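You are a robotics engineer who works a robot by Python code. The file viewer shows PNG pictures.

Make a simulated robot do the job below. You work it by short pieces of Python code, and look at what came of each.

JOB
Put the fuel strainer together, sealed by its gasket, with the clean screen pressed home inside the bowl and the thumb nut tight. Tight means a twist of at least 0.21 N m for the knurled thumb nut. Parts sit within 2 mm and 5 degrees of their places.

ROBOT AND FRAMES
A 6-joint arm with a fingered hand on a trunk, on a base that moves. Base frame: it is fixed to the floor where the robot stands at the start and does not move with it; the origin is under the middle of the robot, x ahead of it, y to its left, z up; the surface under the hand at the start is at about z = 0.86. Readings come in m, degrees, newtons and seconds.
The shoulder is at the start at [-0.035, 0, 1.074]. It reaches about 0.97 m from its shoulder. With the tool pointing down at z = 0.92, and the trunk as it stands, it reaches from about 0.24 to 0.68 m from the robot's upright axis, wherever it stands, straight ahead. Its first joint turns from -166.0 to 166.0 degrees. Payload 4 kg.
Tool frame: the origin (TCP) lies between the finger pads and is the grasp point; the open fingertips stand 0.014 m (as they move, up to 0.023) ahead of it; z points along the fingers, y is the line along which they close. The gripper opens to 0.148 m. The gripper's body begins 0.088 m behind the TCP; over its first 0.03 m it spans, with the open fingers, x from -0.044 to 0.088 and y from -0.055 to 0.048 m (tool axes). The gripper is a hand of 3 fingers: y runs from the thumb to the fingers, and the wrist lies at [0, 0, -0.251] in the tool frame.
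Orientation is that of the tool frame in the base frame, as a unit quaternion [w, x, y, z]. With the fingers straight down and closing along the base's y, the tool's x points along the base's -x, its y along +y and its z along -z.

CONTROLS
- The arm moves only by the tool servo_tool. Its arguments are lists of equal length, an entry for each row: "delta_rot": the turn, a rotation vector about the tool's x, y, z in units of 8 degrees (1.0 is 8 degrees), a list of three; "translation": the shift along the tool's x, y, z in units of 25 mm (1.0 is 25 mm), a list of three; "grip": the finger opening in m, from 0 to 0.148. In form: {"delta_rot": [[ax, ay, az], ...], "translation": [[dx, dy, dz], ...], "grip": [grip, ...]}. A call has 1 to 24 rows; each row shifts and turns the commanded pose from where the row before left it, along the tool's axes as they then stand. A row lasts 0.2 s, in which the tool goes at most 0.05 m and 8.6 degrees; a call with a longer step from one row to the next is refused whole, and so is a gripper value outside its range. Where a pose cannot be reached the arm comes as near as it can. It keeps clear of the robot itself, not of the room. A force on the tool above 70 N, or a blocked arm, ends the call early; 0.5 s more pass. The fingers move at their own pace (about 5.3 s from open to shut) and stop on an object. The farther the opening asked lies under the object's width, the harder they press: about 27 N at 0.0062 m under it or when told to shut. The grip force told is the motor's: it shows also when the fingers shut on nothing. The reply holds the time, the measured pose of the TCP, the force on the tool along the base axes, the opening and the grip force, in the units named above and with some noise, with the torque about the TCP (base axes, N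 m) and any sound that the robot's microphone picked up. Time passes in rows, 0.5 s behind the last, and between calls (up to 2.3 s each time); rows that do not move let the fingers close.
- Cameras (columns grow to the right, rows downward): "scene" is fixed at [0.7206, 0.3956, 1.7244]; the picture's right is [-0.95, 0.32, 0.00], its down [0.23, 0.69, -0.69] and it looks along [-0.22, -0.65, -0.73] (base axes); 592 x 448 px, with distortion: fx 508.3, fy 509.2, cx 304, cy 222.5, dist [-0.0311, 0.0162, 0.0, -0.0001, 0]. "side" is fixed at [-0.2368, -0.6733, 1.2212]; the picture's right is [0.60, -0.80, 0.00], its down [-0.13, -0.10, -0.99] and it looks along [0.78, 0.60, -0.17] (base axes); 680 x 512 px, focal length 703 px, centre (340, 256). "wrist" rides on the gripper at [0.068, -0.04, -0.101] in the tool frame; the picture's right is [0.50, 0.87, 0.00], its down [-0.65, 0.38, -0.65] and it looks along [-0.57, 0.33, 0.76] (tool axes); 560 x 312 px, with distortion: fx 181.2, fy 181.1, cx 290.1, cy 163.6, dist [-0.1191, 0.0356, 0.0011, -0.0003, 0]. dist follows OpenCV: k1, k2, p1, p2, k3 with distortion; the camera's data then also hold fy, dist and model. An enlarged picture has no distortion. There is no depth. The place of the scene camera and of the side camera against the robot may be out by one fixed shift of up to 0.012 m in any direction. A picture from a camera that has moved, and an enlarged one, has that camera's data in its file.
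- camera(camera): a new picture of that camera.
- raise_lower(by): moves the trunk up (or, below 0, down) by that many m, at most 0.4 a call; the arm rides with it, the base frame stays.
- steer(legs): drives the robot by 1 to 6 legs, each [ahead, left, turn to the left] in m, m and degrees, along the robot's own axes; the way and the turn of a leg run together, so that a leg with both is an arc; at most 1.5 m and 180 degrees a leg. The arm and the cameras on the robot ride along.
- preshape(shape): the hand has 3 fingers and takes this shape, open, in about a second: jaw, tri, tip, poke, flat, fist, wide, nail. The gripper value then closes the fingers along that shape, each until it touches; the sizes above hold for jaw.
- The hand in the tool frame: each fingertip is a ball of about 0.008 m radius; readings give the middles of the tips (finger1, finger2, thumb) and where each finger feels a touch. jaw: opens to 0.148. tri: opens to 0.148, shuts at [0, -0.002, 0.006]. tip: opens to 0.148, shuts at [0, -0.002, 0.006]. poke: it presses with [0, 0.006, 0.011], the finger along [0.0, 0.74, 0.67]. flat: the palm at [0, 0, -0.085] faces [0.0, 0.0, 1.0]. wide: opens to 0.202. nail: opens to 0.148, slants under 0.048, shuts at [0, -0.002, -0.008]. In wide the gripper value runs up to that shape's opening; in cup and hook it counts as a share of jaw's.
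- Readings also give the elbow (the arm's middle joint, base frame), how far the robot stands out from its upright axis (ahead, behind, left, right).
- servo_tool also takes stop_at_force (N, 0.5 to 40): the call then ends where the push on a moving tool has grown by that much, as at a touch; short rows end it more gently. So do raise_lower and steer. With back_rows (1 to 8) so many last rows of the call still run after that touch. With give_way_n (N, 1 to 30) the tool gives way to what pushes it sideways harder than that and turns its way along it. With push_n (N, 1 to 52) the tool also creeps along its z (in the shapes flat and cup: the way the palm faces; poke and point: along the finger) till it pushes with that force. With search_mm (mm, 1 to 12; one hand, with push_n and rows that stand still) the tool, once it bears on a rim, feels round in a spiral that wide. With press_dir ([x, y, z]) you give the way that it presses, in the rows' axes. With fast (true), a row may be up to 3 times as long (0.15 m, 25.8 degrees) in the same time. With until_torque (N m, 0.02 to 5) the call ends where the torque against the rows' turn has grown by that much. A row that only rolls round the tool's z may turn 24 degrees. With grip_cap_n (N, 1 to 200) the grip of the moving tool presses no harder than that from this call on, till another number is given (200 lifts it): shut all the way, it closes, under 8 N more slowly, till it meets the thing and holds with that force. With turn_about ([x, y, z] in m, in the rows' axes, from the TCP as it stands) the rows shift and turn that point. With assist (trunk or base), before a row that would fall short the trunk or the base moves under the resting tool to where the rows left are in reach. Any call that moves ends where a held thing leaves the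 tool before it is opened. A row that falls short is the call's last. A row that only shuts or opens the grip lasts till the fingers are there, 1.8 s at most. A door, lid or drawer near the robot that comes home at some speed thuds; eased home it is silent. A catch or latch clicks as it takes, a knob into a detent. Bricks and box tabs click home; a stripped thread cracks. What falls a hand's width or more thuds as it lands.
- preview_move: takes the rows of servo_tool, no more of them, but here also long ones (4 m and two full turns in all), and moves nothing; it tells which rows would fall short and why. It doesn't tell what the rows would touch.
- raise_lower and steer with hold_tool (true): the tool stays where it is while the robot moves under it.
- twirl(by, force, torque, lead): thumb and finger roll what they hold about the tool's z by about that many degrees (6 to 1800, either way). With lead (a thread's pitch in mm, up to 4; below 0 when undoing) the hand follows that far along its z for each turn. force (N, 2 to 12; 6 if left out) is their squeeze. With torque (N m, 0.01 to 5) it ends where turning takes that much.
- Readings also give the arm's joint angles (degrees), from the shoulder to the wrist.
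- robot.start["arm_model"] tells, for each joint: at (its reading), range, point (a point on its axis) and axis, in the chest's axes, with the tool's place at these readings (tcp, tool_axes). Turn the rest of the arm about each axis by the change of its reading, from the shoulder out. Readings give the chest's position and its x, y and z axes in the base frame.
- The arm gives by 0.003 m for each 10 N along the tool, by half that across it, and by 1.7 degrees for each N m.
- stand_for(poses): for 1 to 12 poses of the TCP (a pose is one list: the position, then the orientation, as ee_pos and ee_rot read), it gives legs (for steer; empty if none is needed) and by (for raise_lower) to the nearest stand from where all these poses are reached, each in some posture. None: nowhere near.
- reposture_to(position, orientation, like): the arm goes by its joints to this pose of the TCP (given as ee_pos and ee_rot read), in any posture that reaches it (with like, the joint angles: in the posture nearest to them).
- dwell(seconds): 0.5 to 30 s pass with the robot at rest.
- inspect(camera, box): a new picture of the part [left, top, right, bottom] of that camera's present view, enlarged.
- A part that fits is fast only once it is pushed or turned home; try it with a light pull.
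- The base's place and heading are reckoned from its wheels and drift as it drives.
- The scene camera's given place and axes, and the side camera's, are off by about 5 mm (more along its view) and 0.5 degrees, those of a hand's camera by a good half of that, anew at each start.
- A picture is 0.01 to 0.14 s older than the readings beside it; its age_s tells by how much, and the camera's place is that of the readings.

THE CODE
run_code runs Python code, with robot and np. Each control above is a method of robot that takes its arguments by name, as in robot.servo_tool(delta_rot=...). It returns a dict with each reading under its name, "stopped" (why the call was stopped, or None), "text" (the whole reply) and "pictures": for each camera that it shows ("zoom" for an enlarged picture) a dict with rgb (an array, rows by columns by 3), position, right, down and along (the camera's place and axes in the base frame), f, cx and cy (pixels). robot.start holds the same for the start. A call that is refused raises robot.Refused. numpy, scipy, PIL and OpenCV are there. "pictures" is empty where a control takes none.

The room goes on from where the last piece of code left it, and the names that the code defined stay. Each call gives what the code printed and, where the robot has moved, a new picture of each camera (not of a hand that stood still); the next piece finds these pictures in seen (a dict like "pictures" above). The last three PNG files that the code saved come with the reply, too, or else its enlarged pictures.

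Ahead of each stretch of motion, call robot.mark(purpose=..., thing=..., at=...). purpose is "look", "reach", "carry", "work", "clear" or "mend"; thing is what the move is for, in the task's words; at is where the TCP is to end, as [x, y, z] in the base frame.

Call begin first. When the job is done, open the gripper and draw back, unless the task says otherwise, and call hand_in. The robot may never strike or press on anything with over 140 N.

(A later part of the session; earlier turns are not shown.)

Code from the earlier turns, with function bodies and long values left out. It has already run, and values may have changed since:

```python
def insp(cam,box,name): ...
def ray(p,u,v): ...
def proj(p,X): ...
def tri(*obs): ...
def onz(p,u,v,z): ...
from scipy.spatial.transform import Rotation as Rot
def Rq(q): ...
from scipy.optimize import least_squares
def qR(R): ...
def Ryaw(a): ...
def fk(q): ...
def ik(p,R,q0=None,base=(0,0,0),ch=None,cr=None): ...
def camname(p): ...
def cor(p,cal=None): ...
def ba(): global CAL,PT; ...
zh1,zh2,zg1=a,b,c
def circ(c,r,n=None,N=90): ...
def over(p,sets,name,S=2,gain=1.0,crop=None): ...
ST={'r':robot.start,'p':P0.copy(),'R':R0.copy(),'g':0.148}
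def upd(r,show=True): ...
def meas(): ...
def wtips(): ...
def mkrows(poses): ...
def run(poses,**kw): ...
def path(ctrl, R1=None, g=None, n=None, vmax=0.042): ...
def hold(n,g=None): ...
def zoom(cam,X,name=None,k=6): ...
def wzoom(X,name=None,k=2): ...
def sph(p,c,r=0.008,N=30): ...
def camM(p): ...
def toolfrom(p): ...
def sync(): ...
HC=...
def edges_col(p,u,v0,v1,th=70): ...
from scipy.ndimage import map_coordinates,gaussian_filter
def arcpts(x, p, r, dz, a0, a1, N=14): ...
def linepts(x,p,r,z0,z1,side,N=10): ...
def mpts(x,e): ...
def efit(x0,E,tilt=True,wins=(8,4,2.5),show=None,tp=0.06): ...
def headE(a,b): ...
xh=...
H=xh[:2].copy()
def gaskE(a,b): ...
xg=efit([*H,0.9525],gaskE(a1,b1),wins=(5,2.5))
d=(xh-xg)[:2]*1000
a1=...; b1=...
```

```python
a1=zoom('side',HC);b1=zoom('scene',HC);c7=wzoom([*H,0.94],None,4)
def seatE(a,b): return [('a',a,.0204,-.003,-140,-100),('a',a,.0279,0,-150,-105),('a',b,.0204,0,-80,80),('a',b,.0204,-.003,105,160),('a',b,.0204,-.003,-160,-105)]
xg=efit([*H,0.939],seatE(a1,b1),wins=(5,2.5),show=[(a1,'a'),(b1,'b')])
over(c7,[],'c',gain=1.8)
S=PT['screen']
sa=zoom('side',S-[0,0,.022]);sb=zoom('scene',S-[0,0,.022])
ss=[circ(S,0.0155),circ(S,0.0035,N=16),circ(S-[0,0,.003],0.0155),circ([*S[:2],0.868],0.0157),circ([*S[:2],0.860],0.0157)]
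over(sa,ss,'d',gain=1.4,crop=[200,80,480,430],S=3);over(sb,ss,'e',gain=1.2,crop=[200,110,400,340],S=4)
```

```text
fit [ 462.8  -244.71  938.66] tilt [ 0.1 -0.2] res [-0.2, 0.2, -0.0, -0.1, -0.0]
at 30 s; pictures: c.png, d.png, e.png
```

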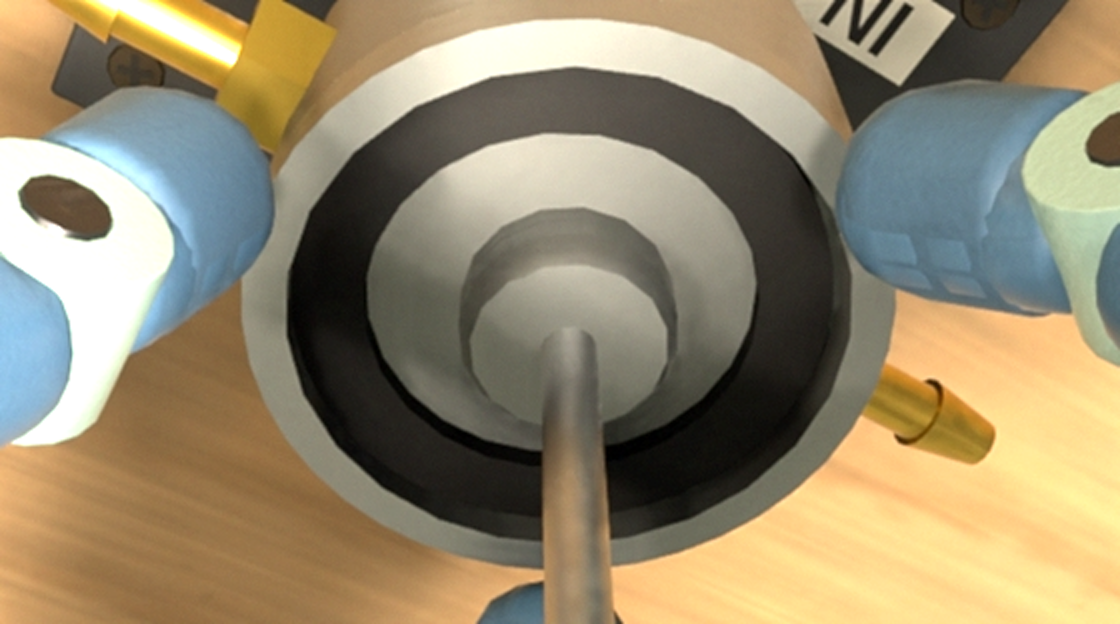

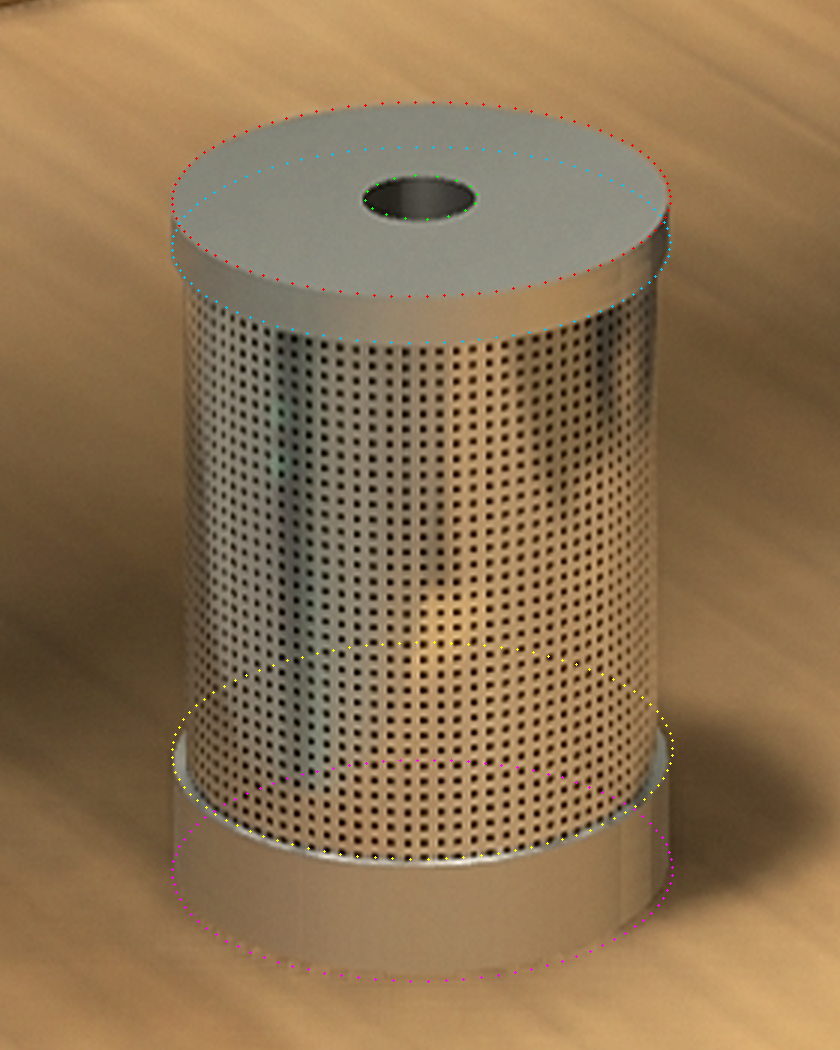

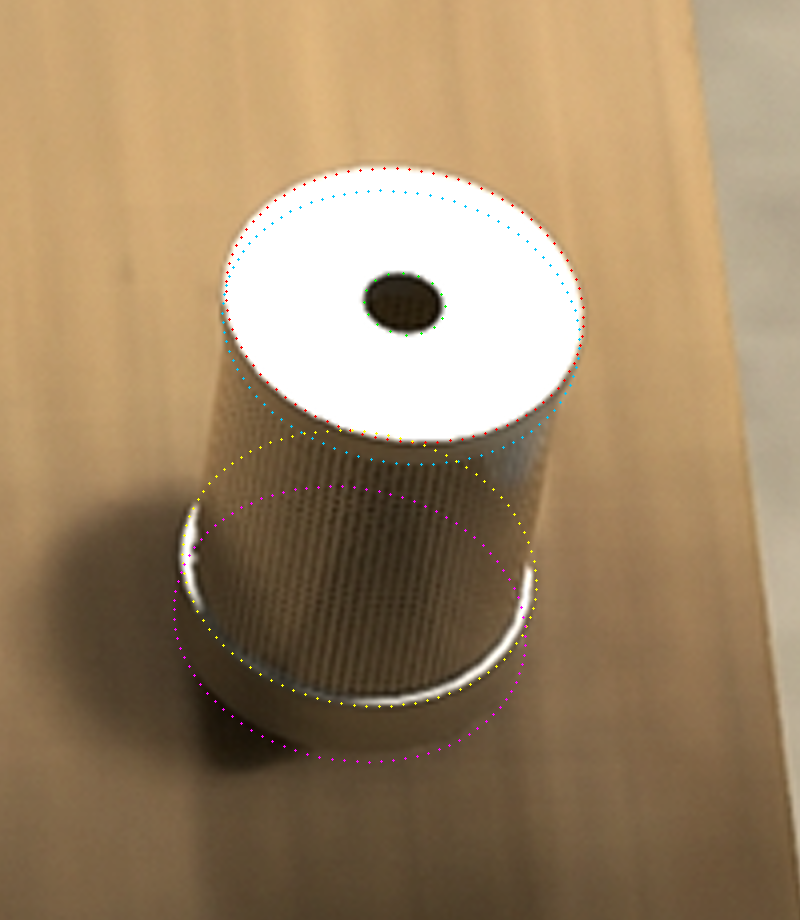

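```python
ST['p']=ST['p']+[0.0003,-0.0018,0]
def scrE(a,b): return [('a',a,.0155,0,100,260),('a',a,.0035,0,-170,170),('a',b,.0155,0,-170,170,24),('a',b,.0035,0,-170,170)]
xs=efit(S,scrE(sa,sb),tilt=False,wins=(3,2))
h0=ST['p'][:2].copy();s0=xs[:2]-0.0006*ST['R'][:2,1]
ps=path([[*h0,1.04],[*h0,1.10],[*s0,1.10],[*s0,1.0],[*s0,0.898]],g=0.046,n=13)
ps=[(p,R,0.06 if i<5 else 0.046) for i,(p,R,g) in enumerate(ps)]
for p,_,_ in ps: print((np.linalg.norm(p[:2]-h0)*1000).round(1),p[2].round(4),end=' ; ')
robot.mark(purpose='reach',thing='clean screen',at=[float(s0[0]),float(s0[1]),0.898])
run(ps)
sa=zoom('side',S-[0,0,.012]);sb=zoom('scene',S-[0,0,.012]);sw=wzoom(S,None,3)
def nomtips(g):
    r=g/2+0.008;return ST['p']+np.array([[r*.866,r/2,.006],[-r*.866,r/2,.006],[0,-r,.006]])@ST['R'].T
for p,n in ((sa,'a'),(sb,'b')):
    over(p,[circ(xs[:3],0.0155)]+[sph(p,w) for w in nomtips(0.046)],n,gain=1.3)
over(sw,[],'c',gain=1.3)
```

```text
fit [ 347.72 -204.46  904.48] tilt [ 0. -0.] res [-0.1, -0.1, 0.1, -0.2]
0.0 0.9622 ; 0.2 0.9778 ; 1.6 1.0016 ; 8.2 1.0309 ; 28.4 1.0585 ; 64.2 1.0633 ; 94.2 1.0403 ; 110.8 1.0069 ; 118.3 0.9731 ; 121.1 0.943 ; 121.8 0.9192 ; 121.8 0.9036 ; 121.8 0.898 ; t 33.1 pos [0.3482, -0.2037, 0.8982] cmd [ 0.3475 -0.205   0.898 ] yaw -19.7 up [0. 0.] F [0.6, 0.2, -1.0] T [0.02, -0.01, 0.01] w 0.044 gf 0.1 stopped None
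    fingertips: [[0.0275, 0.0161, 0.0062], [-0.0278, 0.0148, 0.0061], [0.0, -0.0319, 0.0061]] | joint angles: [29.3, 16.3, 0.0, 117.3, 7.4, 38.2, -105.0] | joints allow a turn about the tool's z of: [270.0, -60.0] | chest position: [-0.0645, -0.0004, 1.0781]
at 33 s; pictures: scene, wrist, side, a.png, b.png, c.png
```

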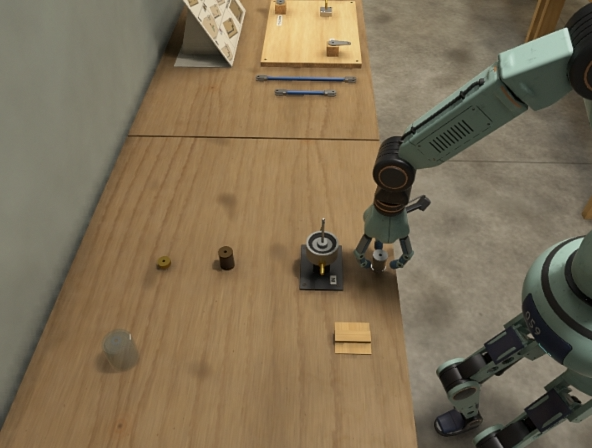

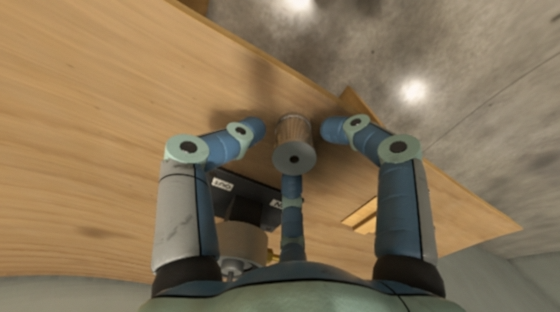

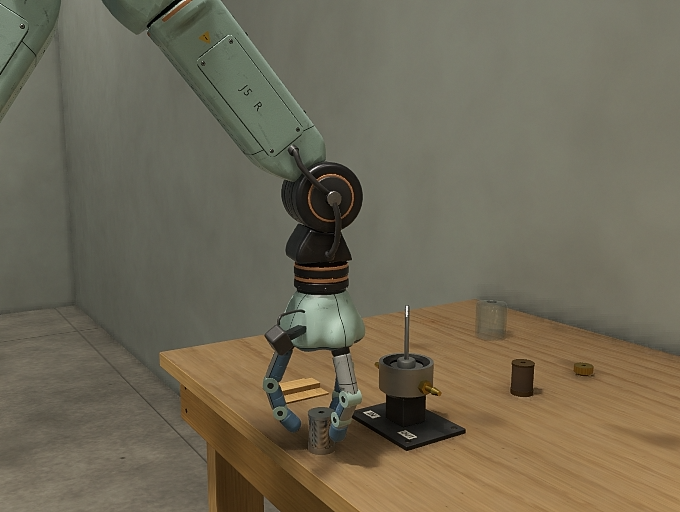

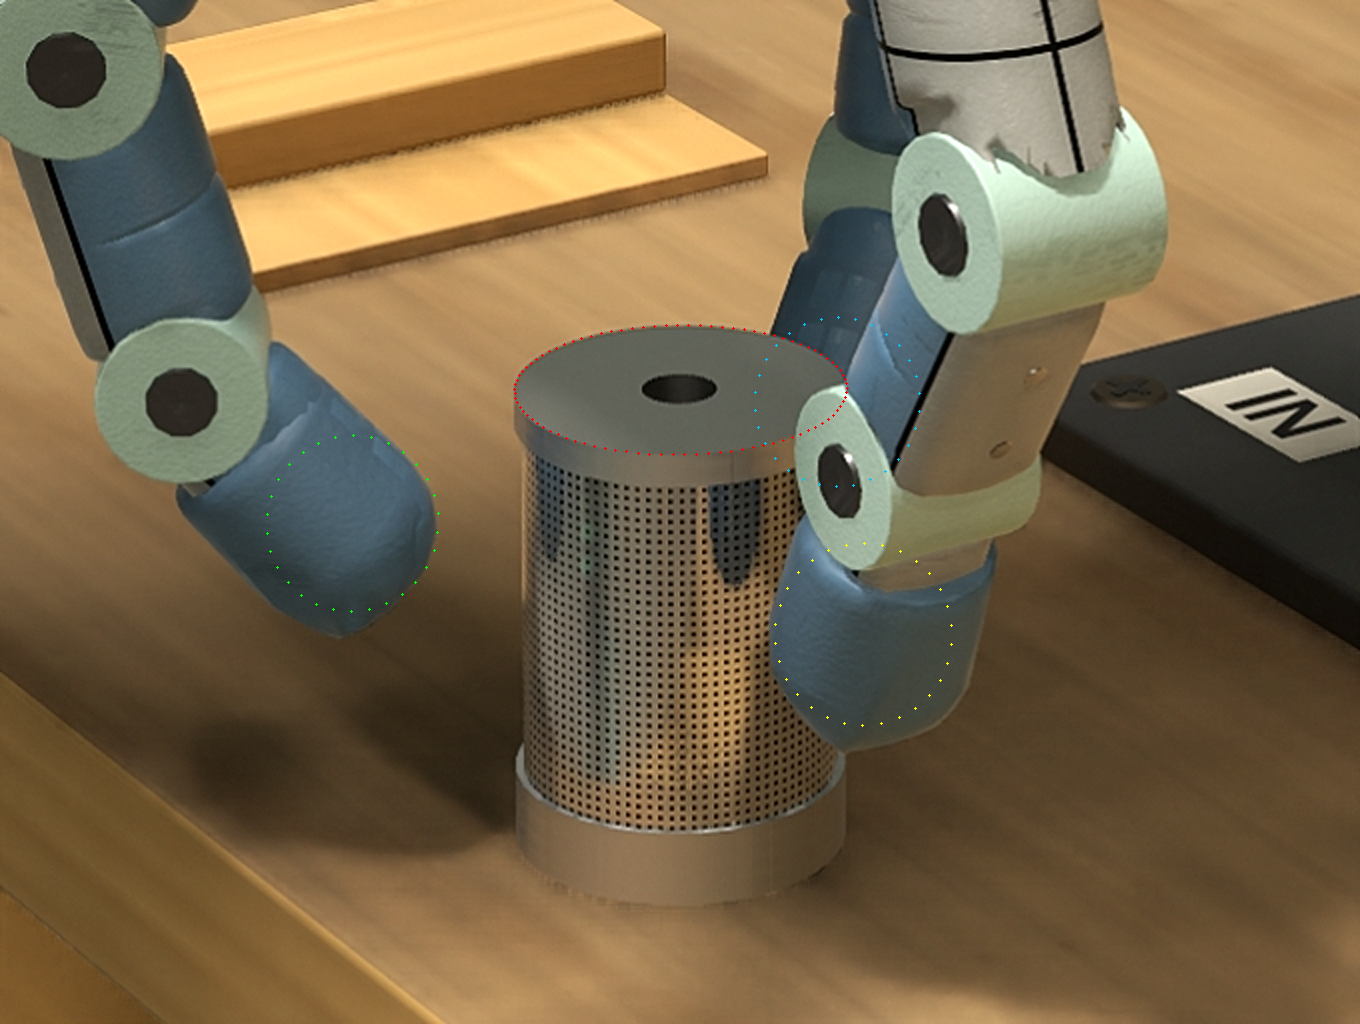

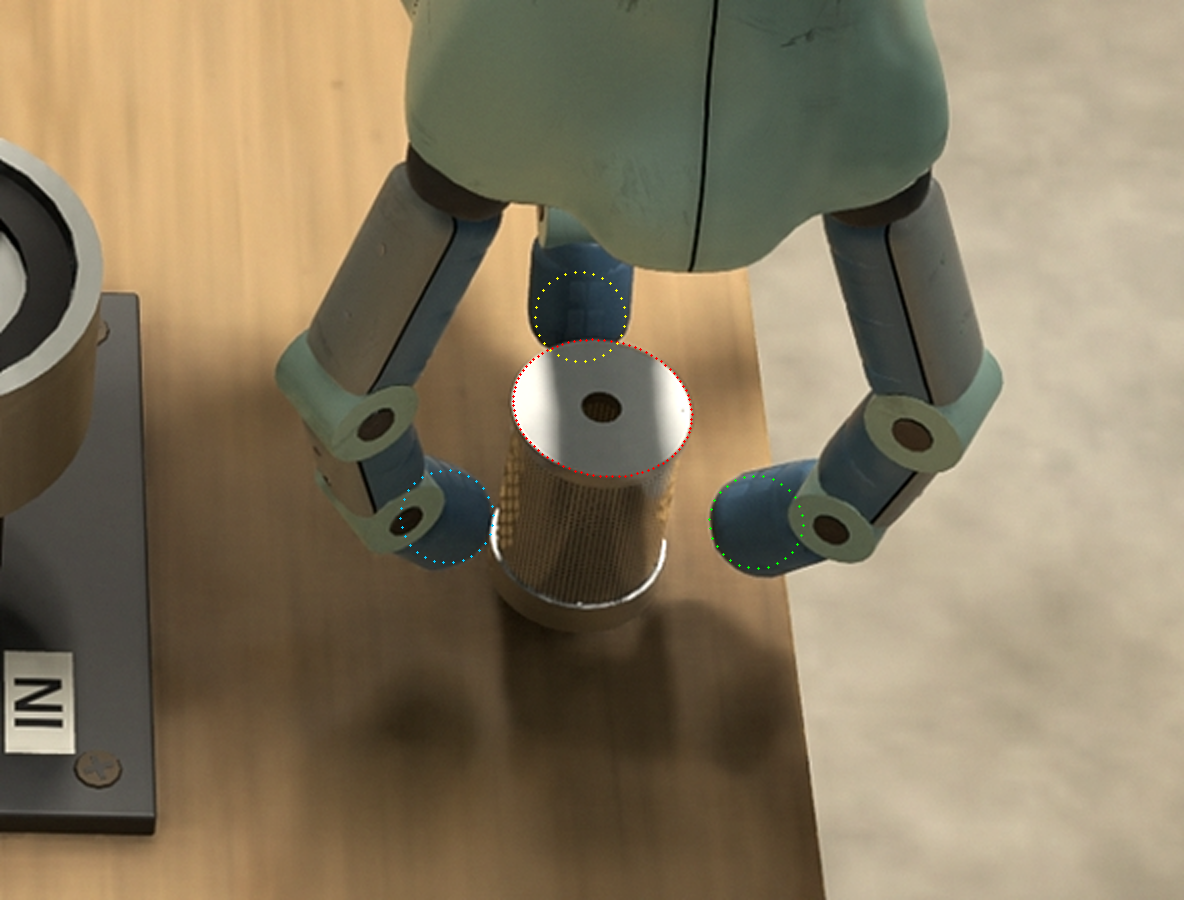

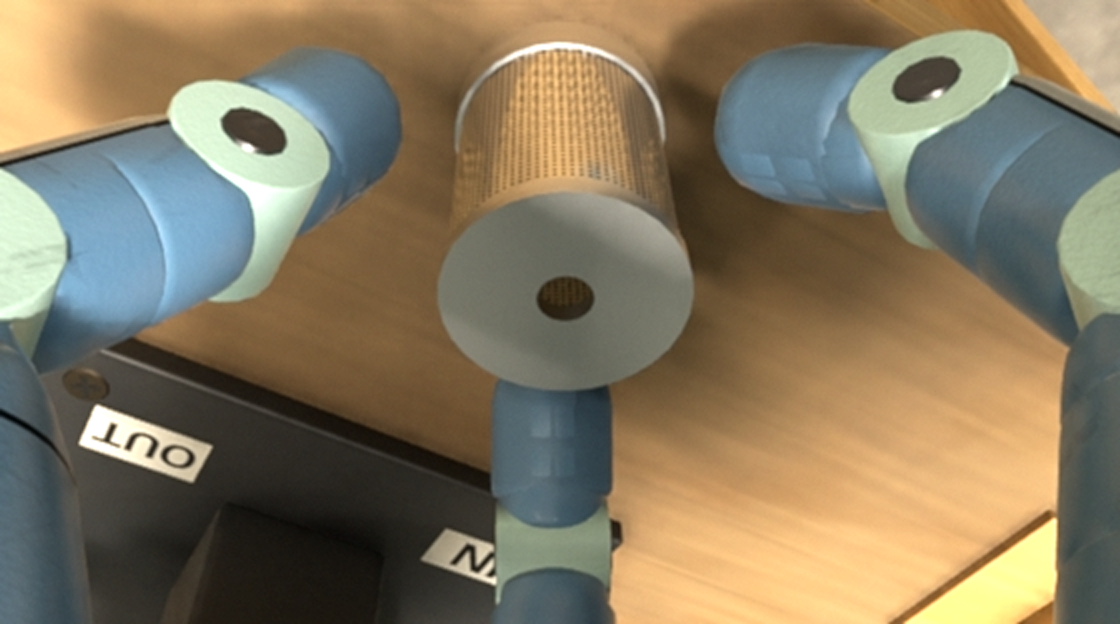

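```python
run(hold(2,0.0),grip_cap_n=10)
sa=zoom('side',S-[0,0,.012]);sb=zoom('scene',S-[0,0,.012])
def scrE(a,b): return [('a',a,.0155,0,-180,-100),('a',a,.0035,0,-170,170),('a',a,.015,-.037,-60,40),('a',b,.0155,0,-170,170,24),('a',b,.0035,0,-170,170),('a',b,.0155,-.037,-50,50)]
xs1=efit(xs,scrE(sa,sb),wins=(6,3,2),show=[(sa,'a'),(sb,'b')])
print((xs1[:3]-ST['p'])*1000)
```

```text
t 34.8 pos [0.3483, -0.2037, 0.8983] cmd [ 0.3475 -0.205   0.898 ] yaw -19.7 up [0. 0.] F [0.1, 0.1, 0.3] T [-0.01, -0.01, 0.01] w 0.023 gf 10.1 stopped None
    mean force: [0.11, -0.15, 0.23] | fingertips: [[0.0182, 0.0111, 0.0063], [-0.0165, 0.0095, 0.0052], [0.0001, -0.0163, 0.0059]] | touch: [[0.0139, 0.0093, 0.0063], [-0.0124, 0.0075, 0.0067], [0.0025, -0.0125, 0.0058]] | joint angles: [29.3, 16.3, 0.0, 117.3, 7.4, 38.2, -105.0] | joints allow a turn about the tool's z of: [270.0, -60.0] | chest position: [-0.0644, -0.0004, 1.0781]
fit [ 347.19 -202.54  905.65] tilt [-0.5  1.5] res [0.0, 0.0, -0.1, -0.1, -0.2, -0.1]
[-0.31738166  2.48737205  7.65487909]
at 35 s; pictures: scene, wrist, side, a.png, b.png
```

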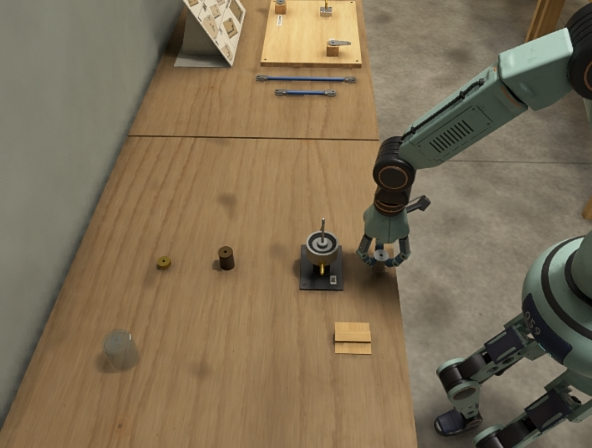

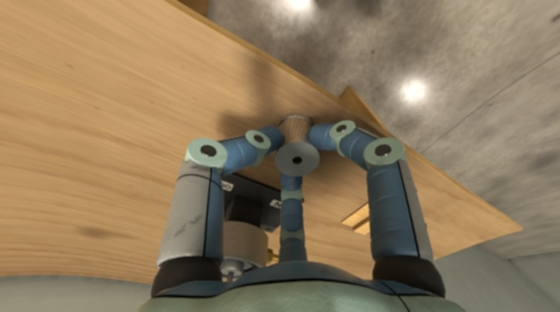

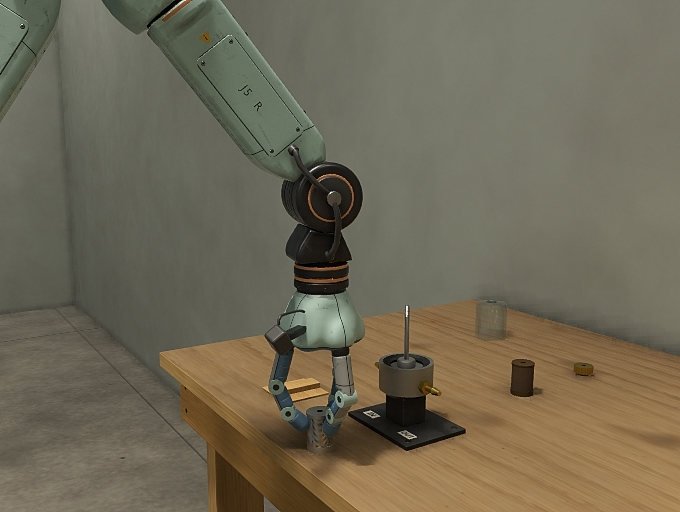

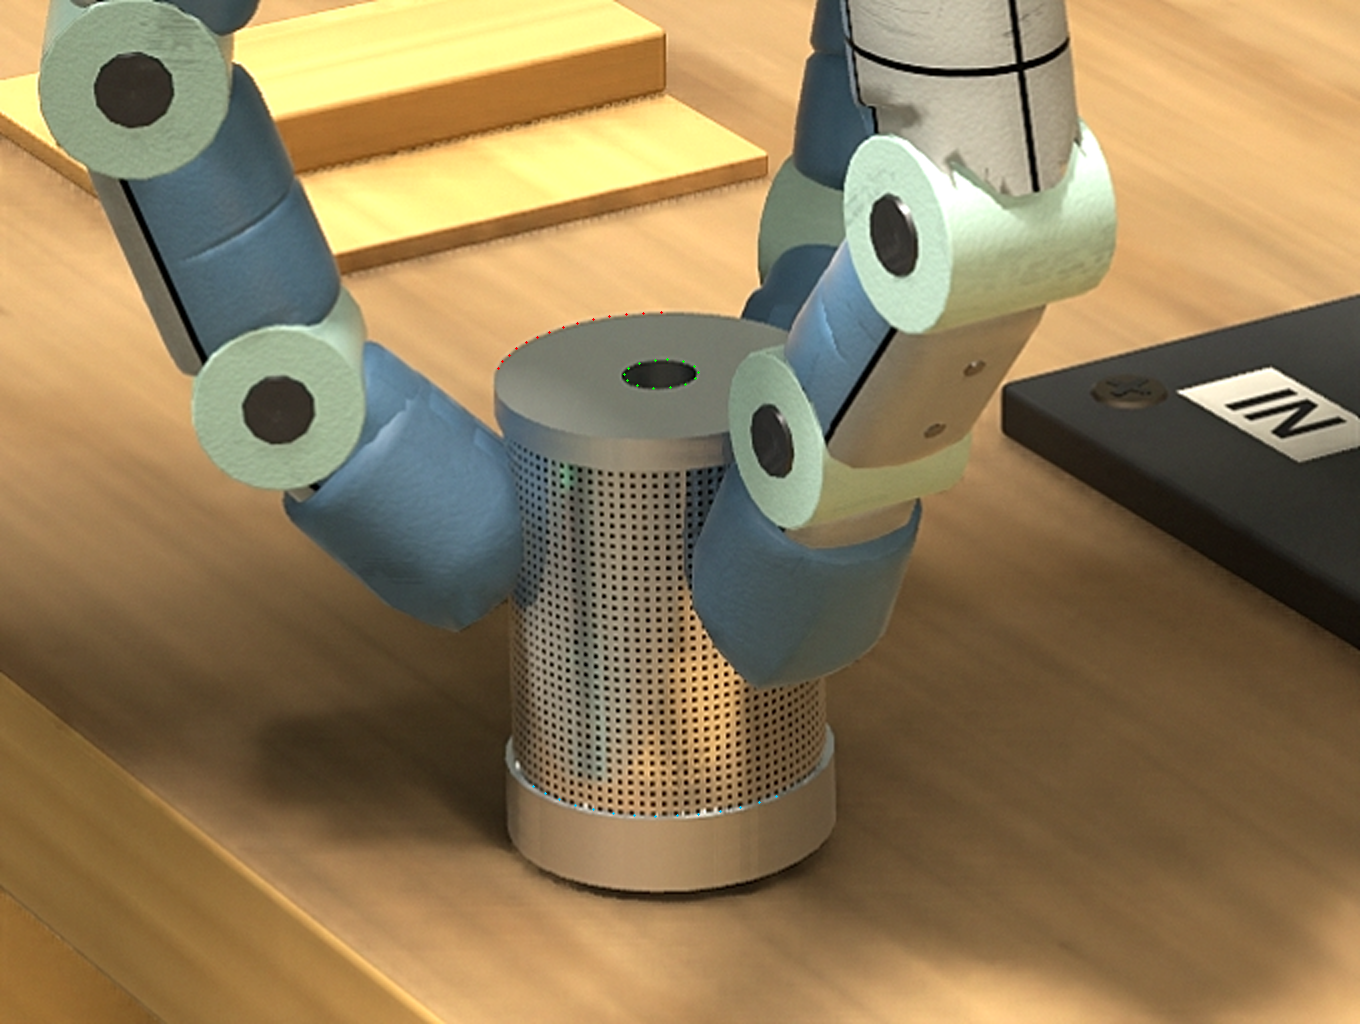

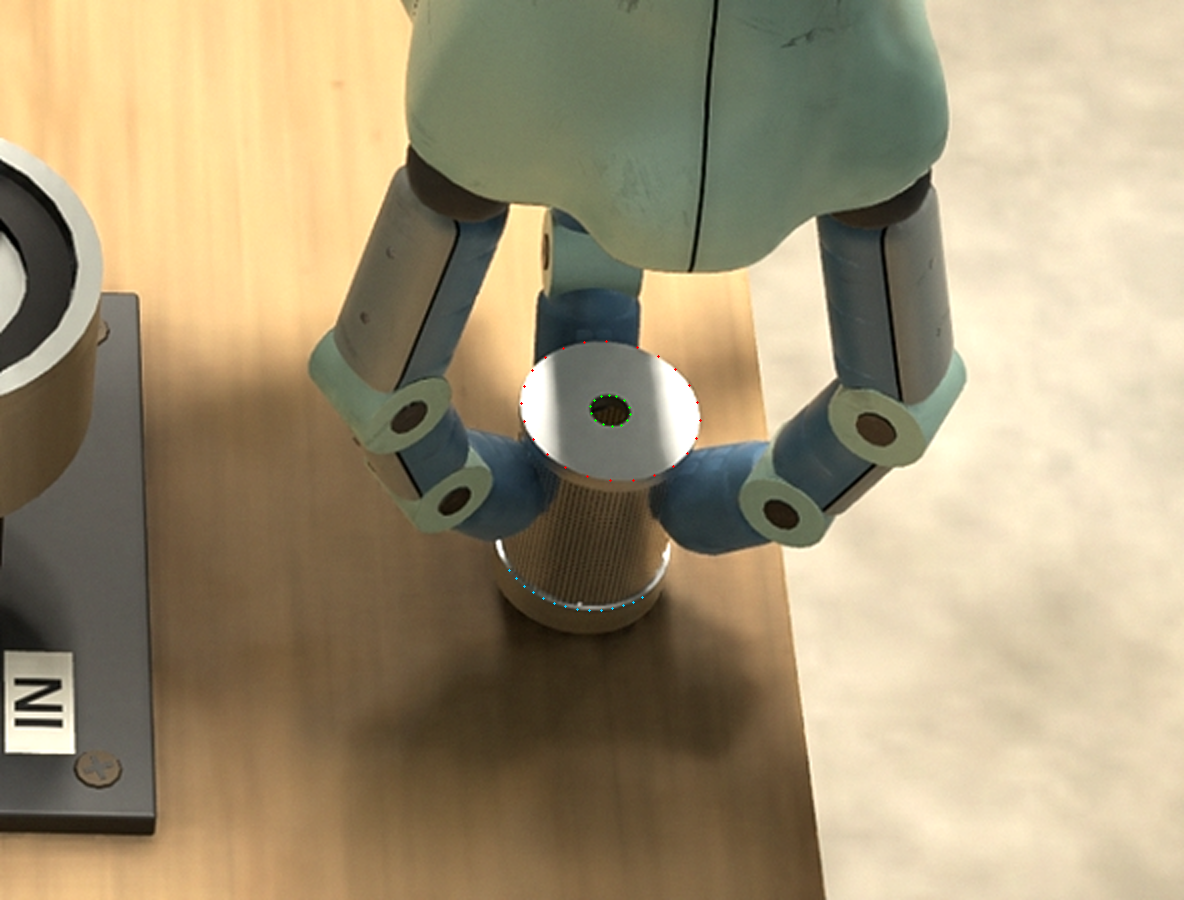

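```python
def level(x,target,gain=1.0):
    # tool pose that puts the held part's fitted point at target with its axis upright
    Rc=Rot.from_rotvec(np.array([x[4],-x[3],0])*gain).as_matrix()
    return np.array(target)-Rc@(x[:3]-ST['p']),Rc@ST['R']
pt,Rt=level(xs1,[*H,1.0113+0.044+0.005])
s0=ST['p'][:2].copy();h0=pt[:2]
ps=path([[*s0,1.03],[*s0,1.10],[*h0,1.11],pt],Rt,n=13)
for p,_,_ in ps: print((np.linalg.norm(p[:2]-h0)*1000).round(1),p[2].round(4),end=' ; ')
ok=all(p[2]>1.058 for p,_,_ in ps if 0.003<np.linalg.norm(p[:2]-h0)<0.05);print(ok)
if ok:
    robot.mark(purpose='carry',thing='clean screen',at=[float(h0[0]),float(h0[1]),0.975])
    run(ps)
    X=np.array([*H,1.0603])
    sa=zoom('side',X-[0,0,.025]);sb=zoom('scene',X-[0,0,.025])
    def scrE2(a,b): return [('a',a,.0155,0,-175,-100),('l',a,.0155,-.038,-.043,-1),('l',a,.0155,-.038,-.043,1),('a',a,.0155,-.044,-70,70),('a',b,.0155,0,-170,170,24),('a',b,.0035,0,-170,170),('a',b,.0155,-.037,-50,50),('a',b,.0155,-.044,-70,70)]
    xs2=efit(X,scrE2(sa,sb),wins=(7,3,2),show=[(sa,'a'),(sb,'b')])
    print((xs2[:2]-H)*1000,(xs2[:3]-ST['p'])*1000)
```

```text
122.6 0.9028 ; 122.5 0.9163 ; 122.3 0.9368 ; 121.5 0.9628 ; 118.7 0.9926 ; 112.0 1.0241 ; 98.0 1.054 ; 74.9 1.0762 ; 46.7 1.0856 ; 21.2 1.0822 ; 5.2 1.0698 ; 0.3 1.0574 ; 0.0 1.0526 ; True
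t 37.9 pos [0.4625, -0.2443, 1.0528] cmd [ 0.463  -0.2461  1.0526] yaw -19.8 up [ 0.44 -1.47] F [0.5, -0.2, 0.2] T [0.02, 0.05, 0.03] w 0.0224 gf 10.0 stopped None
    fingertips: [[0.0182, 0.0111, 0.0063], [-0.0165, 0.0095, 0.0052], [0.0001, -0.0163, 0.0059]] | touch: [[0.0141, 0.0091, 0.0059], [-0.01, 0.0078, 0.0059], [0.0017, -0.0121, 0.0058]] | joint angles: [29.0, 21.5, 0.0, 78.7, 6.0, 72.7, -100.8] | joints allow a turn about the tool's z of: [270.0, -70.0] | chest position: [-0.0644, -0.0004, 1.0781]
fit [ 461.34 -242.88 1061.36] tilt [-0.3 -0.7] res [0.1, 0.2, 0.0, 0.2, -0.1, -0.1, -0.4, -0.2]
[-1.39781825  0.91194639] [-1.64802733  3.19880424  8.78434165]
at 38 s; pictures: scene, wrist, side, a.png, b.png
```

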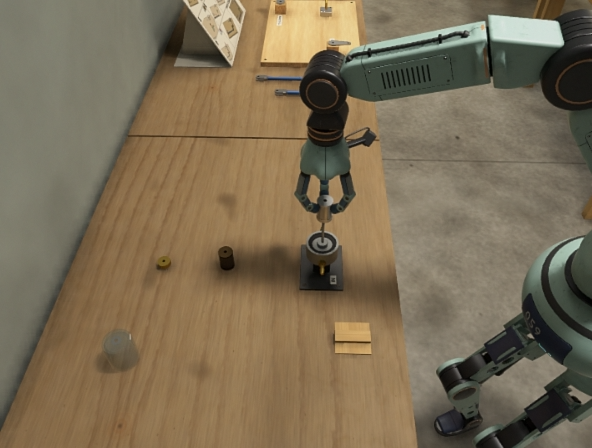

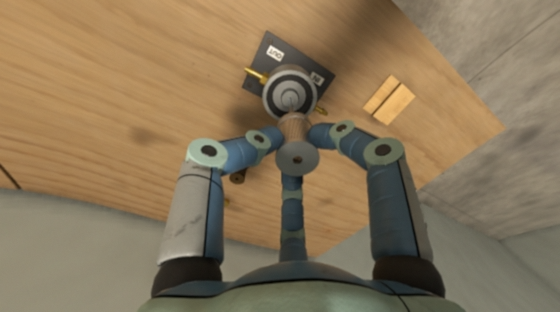

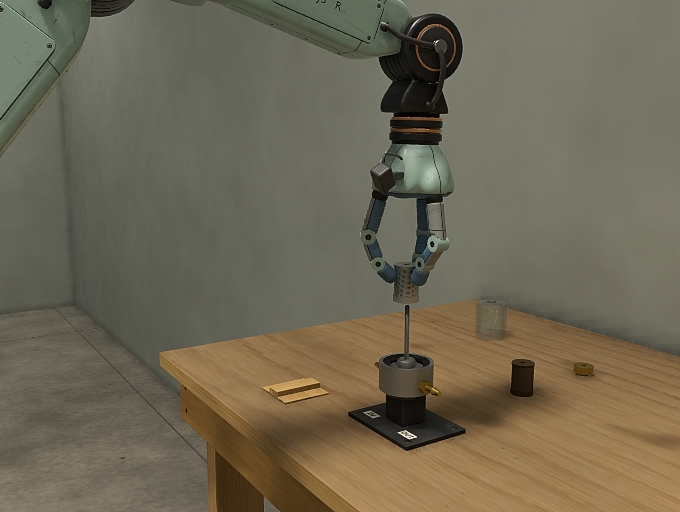

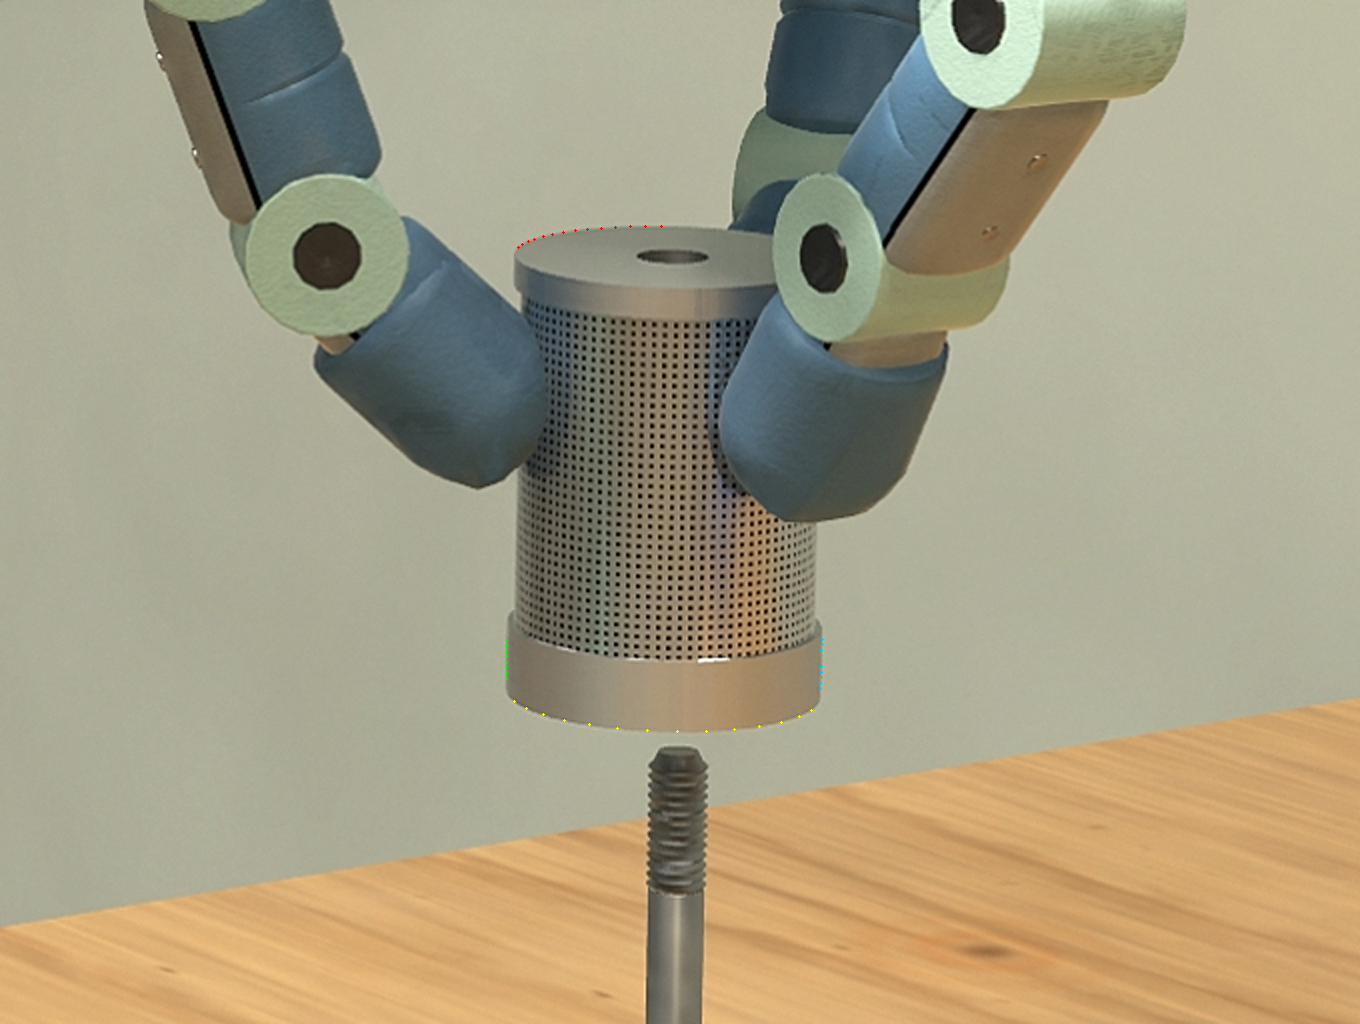

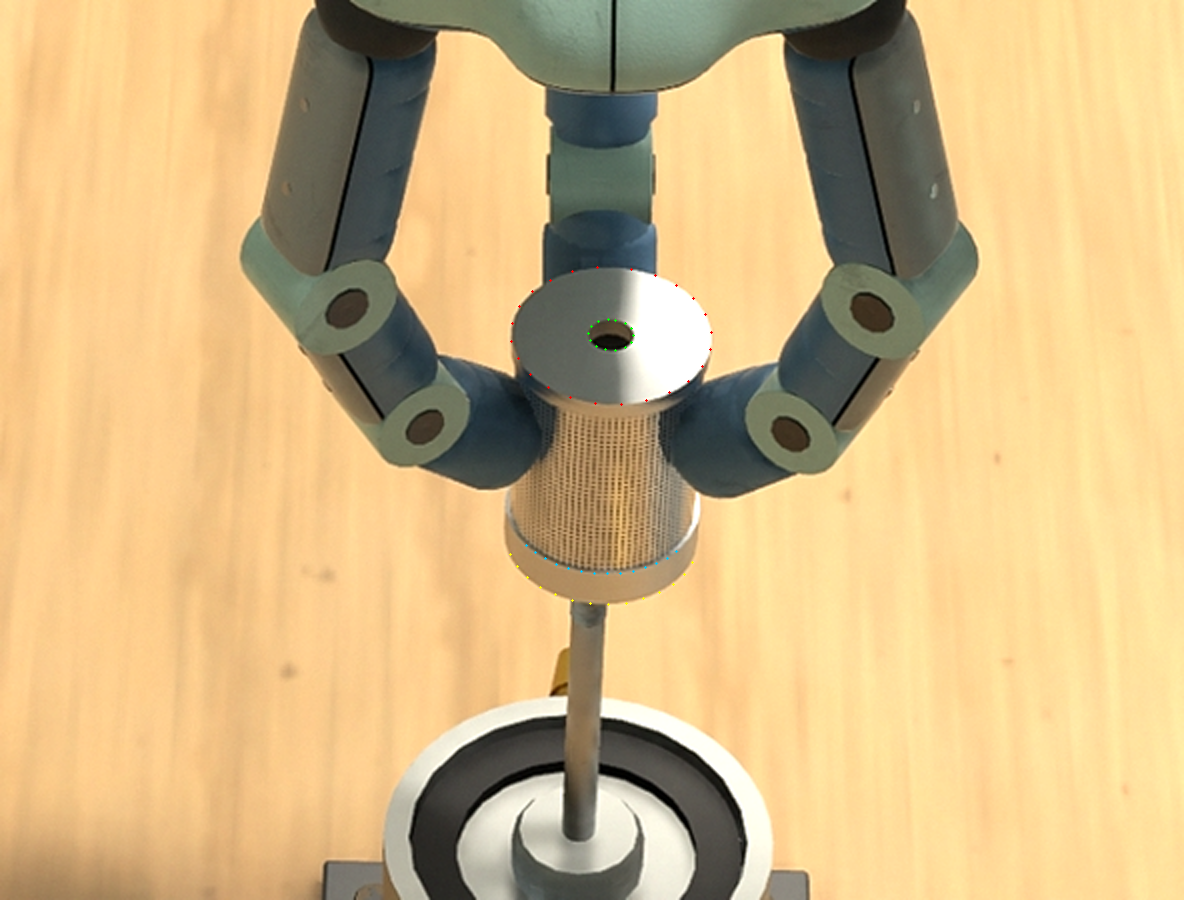

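```python
xt=efit([*H,1.0113],[('l',sa,.0028,-.016,-.026,-1),('l',sa,.0028,-.016,-.026,1),('a',sa,.002,0,130,230,6),('a',zh2,.002,0,-170,170),('l',zh2,.0028,-.015,-.028,1)],tilt=False,wins=(3,2))
pt,Rt=level(xs2,[*xt[:2],xt[2]+0.006])
run(path([[*pt[:2],pt[2]+0.025],pt],Rt,n=6))
X=np.array([*xt[:2],xt[2]+0.006])
sa=zoom('side',X-[0,0,.025]);sb=zoom('scene',X-[0,0,.025])
def scrE2(a,b): return [('a',a,.0155,0,-175,-100),('a',a,.0035,0,-170,170),('l',a,.0155,-.038,-.043,-1),('l',a,.0155,-.038,-.043,1),('a',a,.0155,-.044,-70,70),('a',b,.0155,0,-170,170,24),('a',b,.0155,-.037,-50,50),('a',b,.0155,-.044,-70,70)]
xs2=efit(X,scrE2(sa,sb),wins=(5,3,2),show=[(sa,'a'),(sb,'b')])
print((xs2[:2]-xt[:2])*1000,(xs2[:3]-ST['p'])*1000)
sw=wzoom(X,'c',6)
```

```text
fit [ 462.77 -243.67 1011.44] tilt [ 0. -0.] res [0.1, 0.2, -0.1, -0.1, 0.5]
t 39.5 pos [0.4652, -0.2459, 1.0095] cmd [ 0.4644 -0.247   1.0087] yaw -19.8 up [ 0.54 -0.91] F [0.1, 0.4, 0.1] T [0.0, 0.0, 0.01] w 0.0231 gf 9.8 stopped None
    fingertips: [[0.0187, 0.0113, 0.0061], [-0.0154, 0.0096, 0.0049], [0.0001, -0.0163, 0.0059]] | touch: [[0.0137, 0.0095, 0.005], [-0.0107, 0.0078, 0.0049], [0.001, -0.0119, 0.0063]] | joint angles: [28.3, 23.6, 0.0, 82.7, 5.6, 66.3, -100.6] | joints allow a turn about the tool's z of: [270.0, -70.0] | chest position: [-0.0644, -0.0004, 1.0781]
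fit [ 463.13 -242.86 1016.7 ] tilt [-0.  -0.2] res [-0.0, -0.0, 0.1, 0.3, 0.0, -0.1, -0.3, -0.2]
[0.3572082  0.80410514] [-1.24325584  4.10302695  8.01655018]
at 40 s; pictures: scene, wrist, side, a.png, b.png, c.png
```

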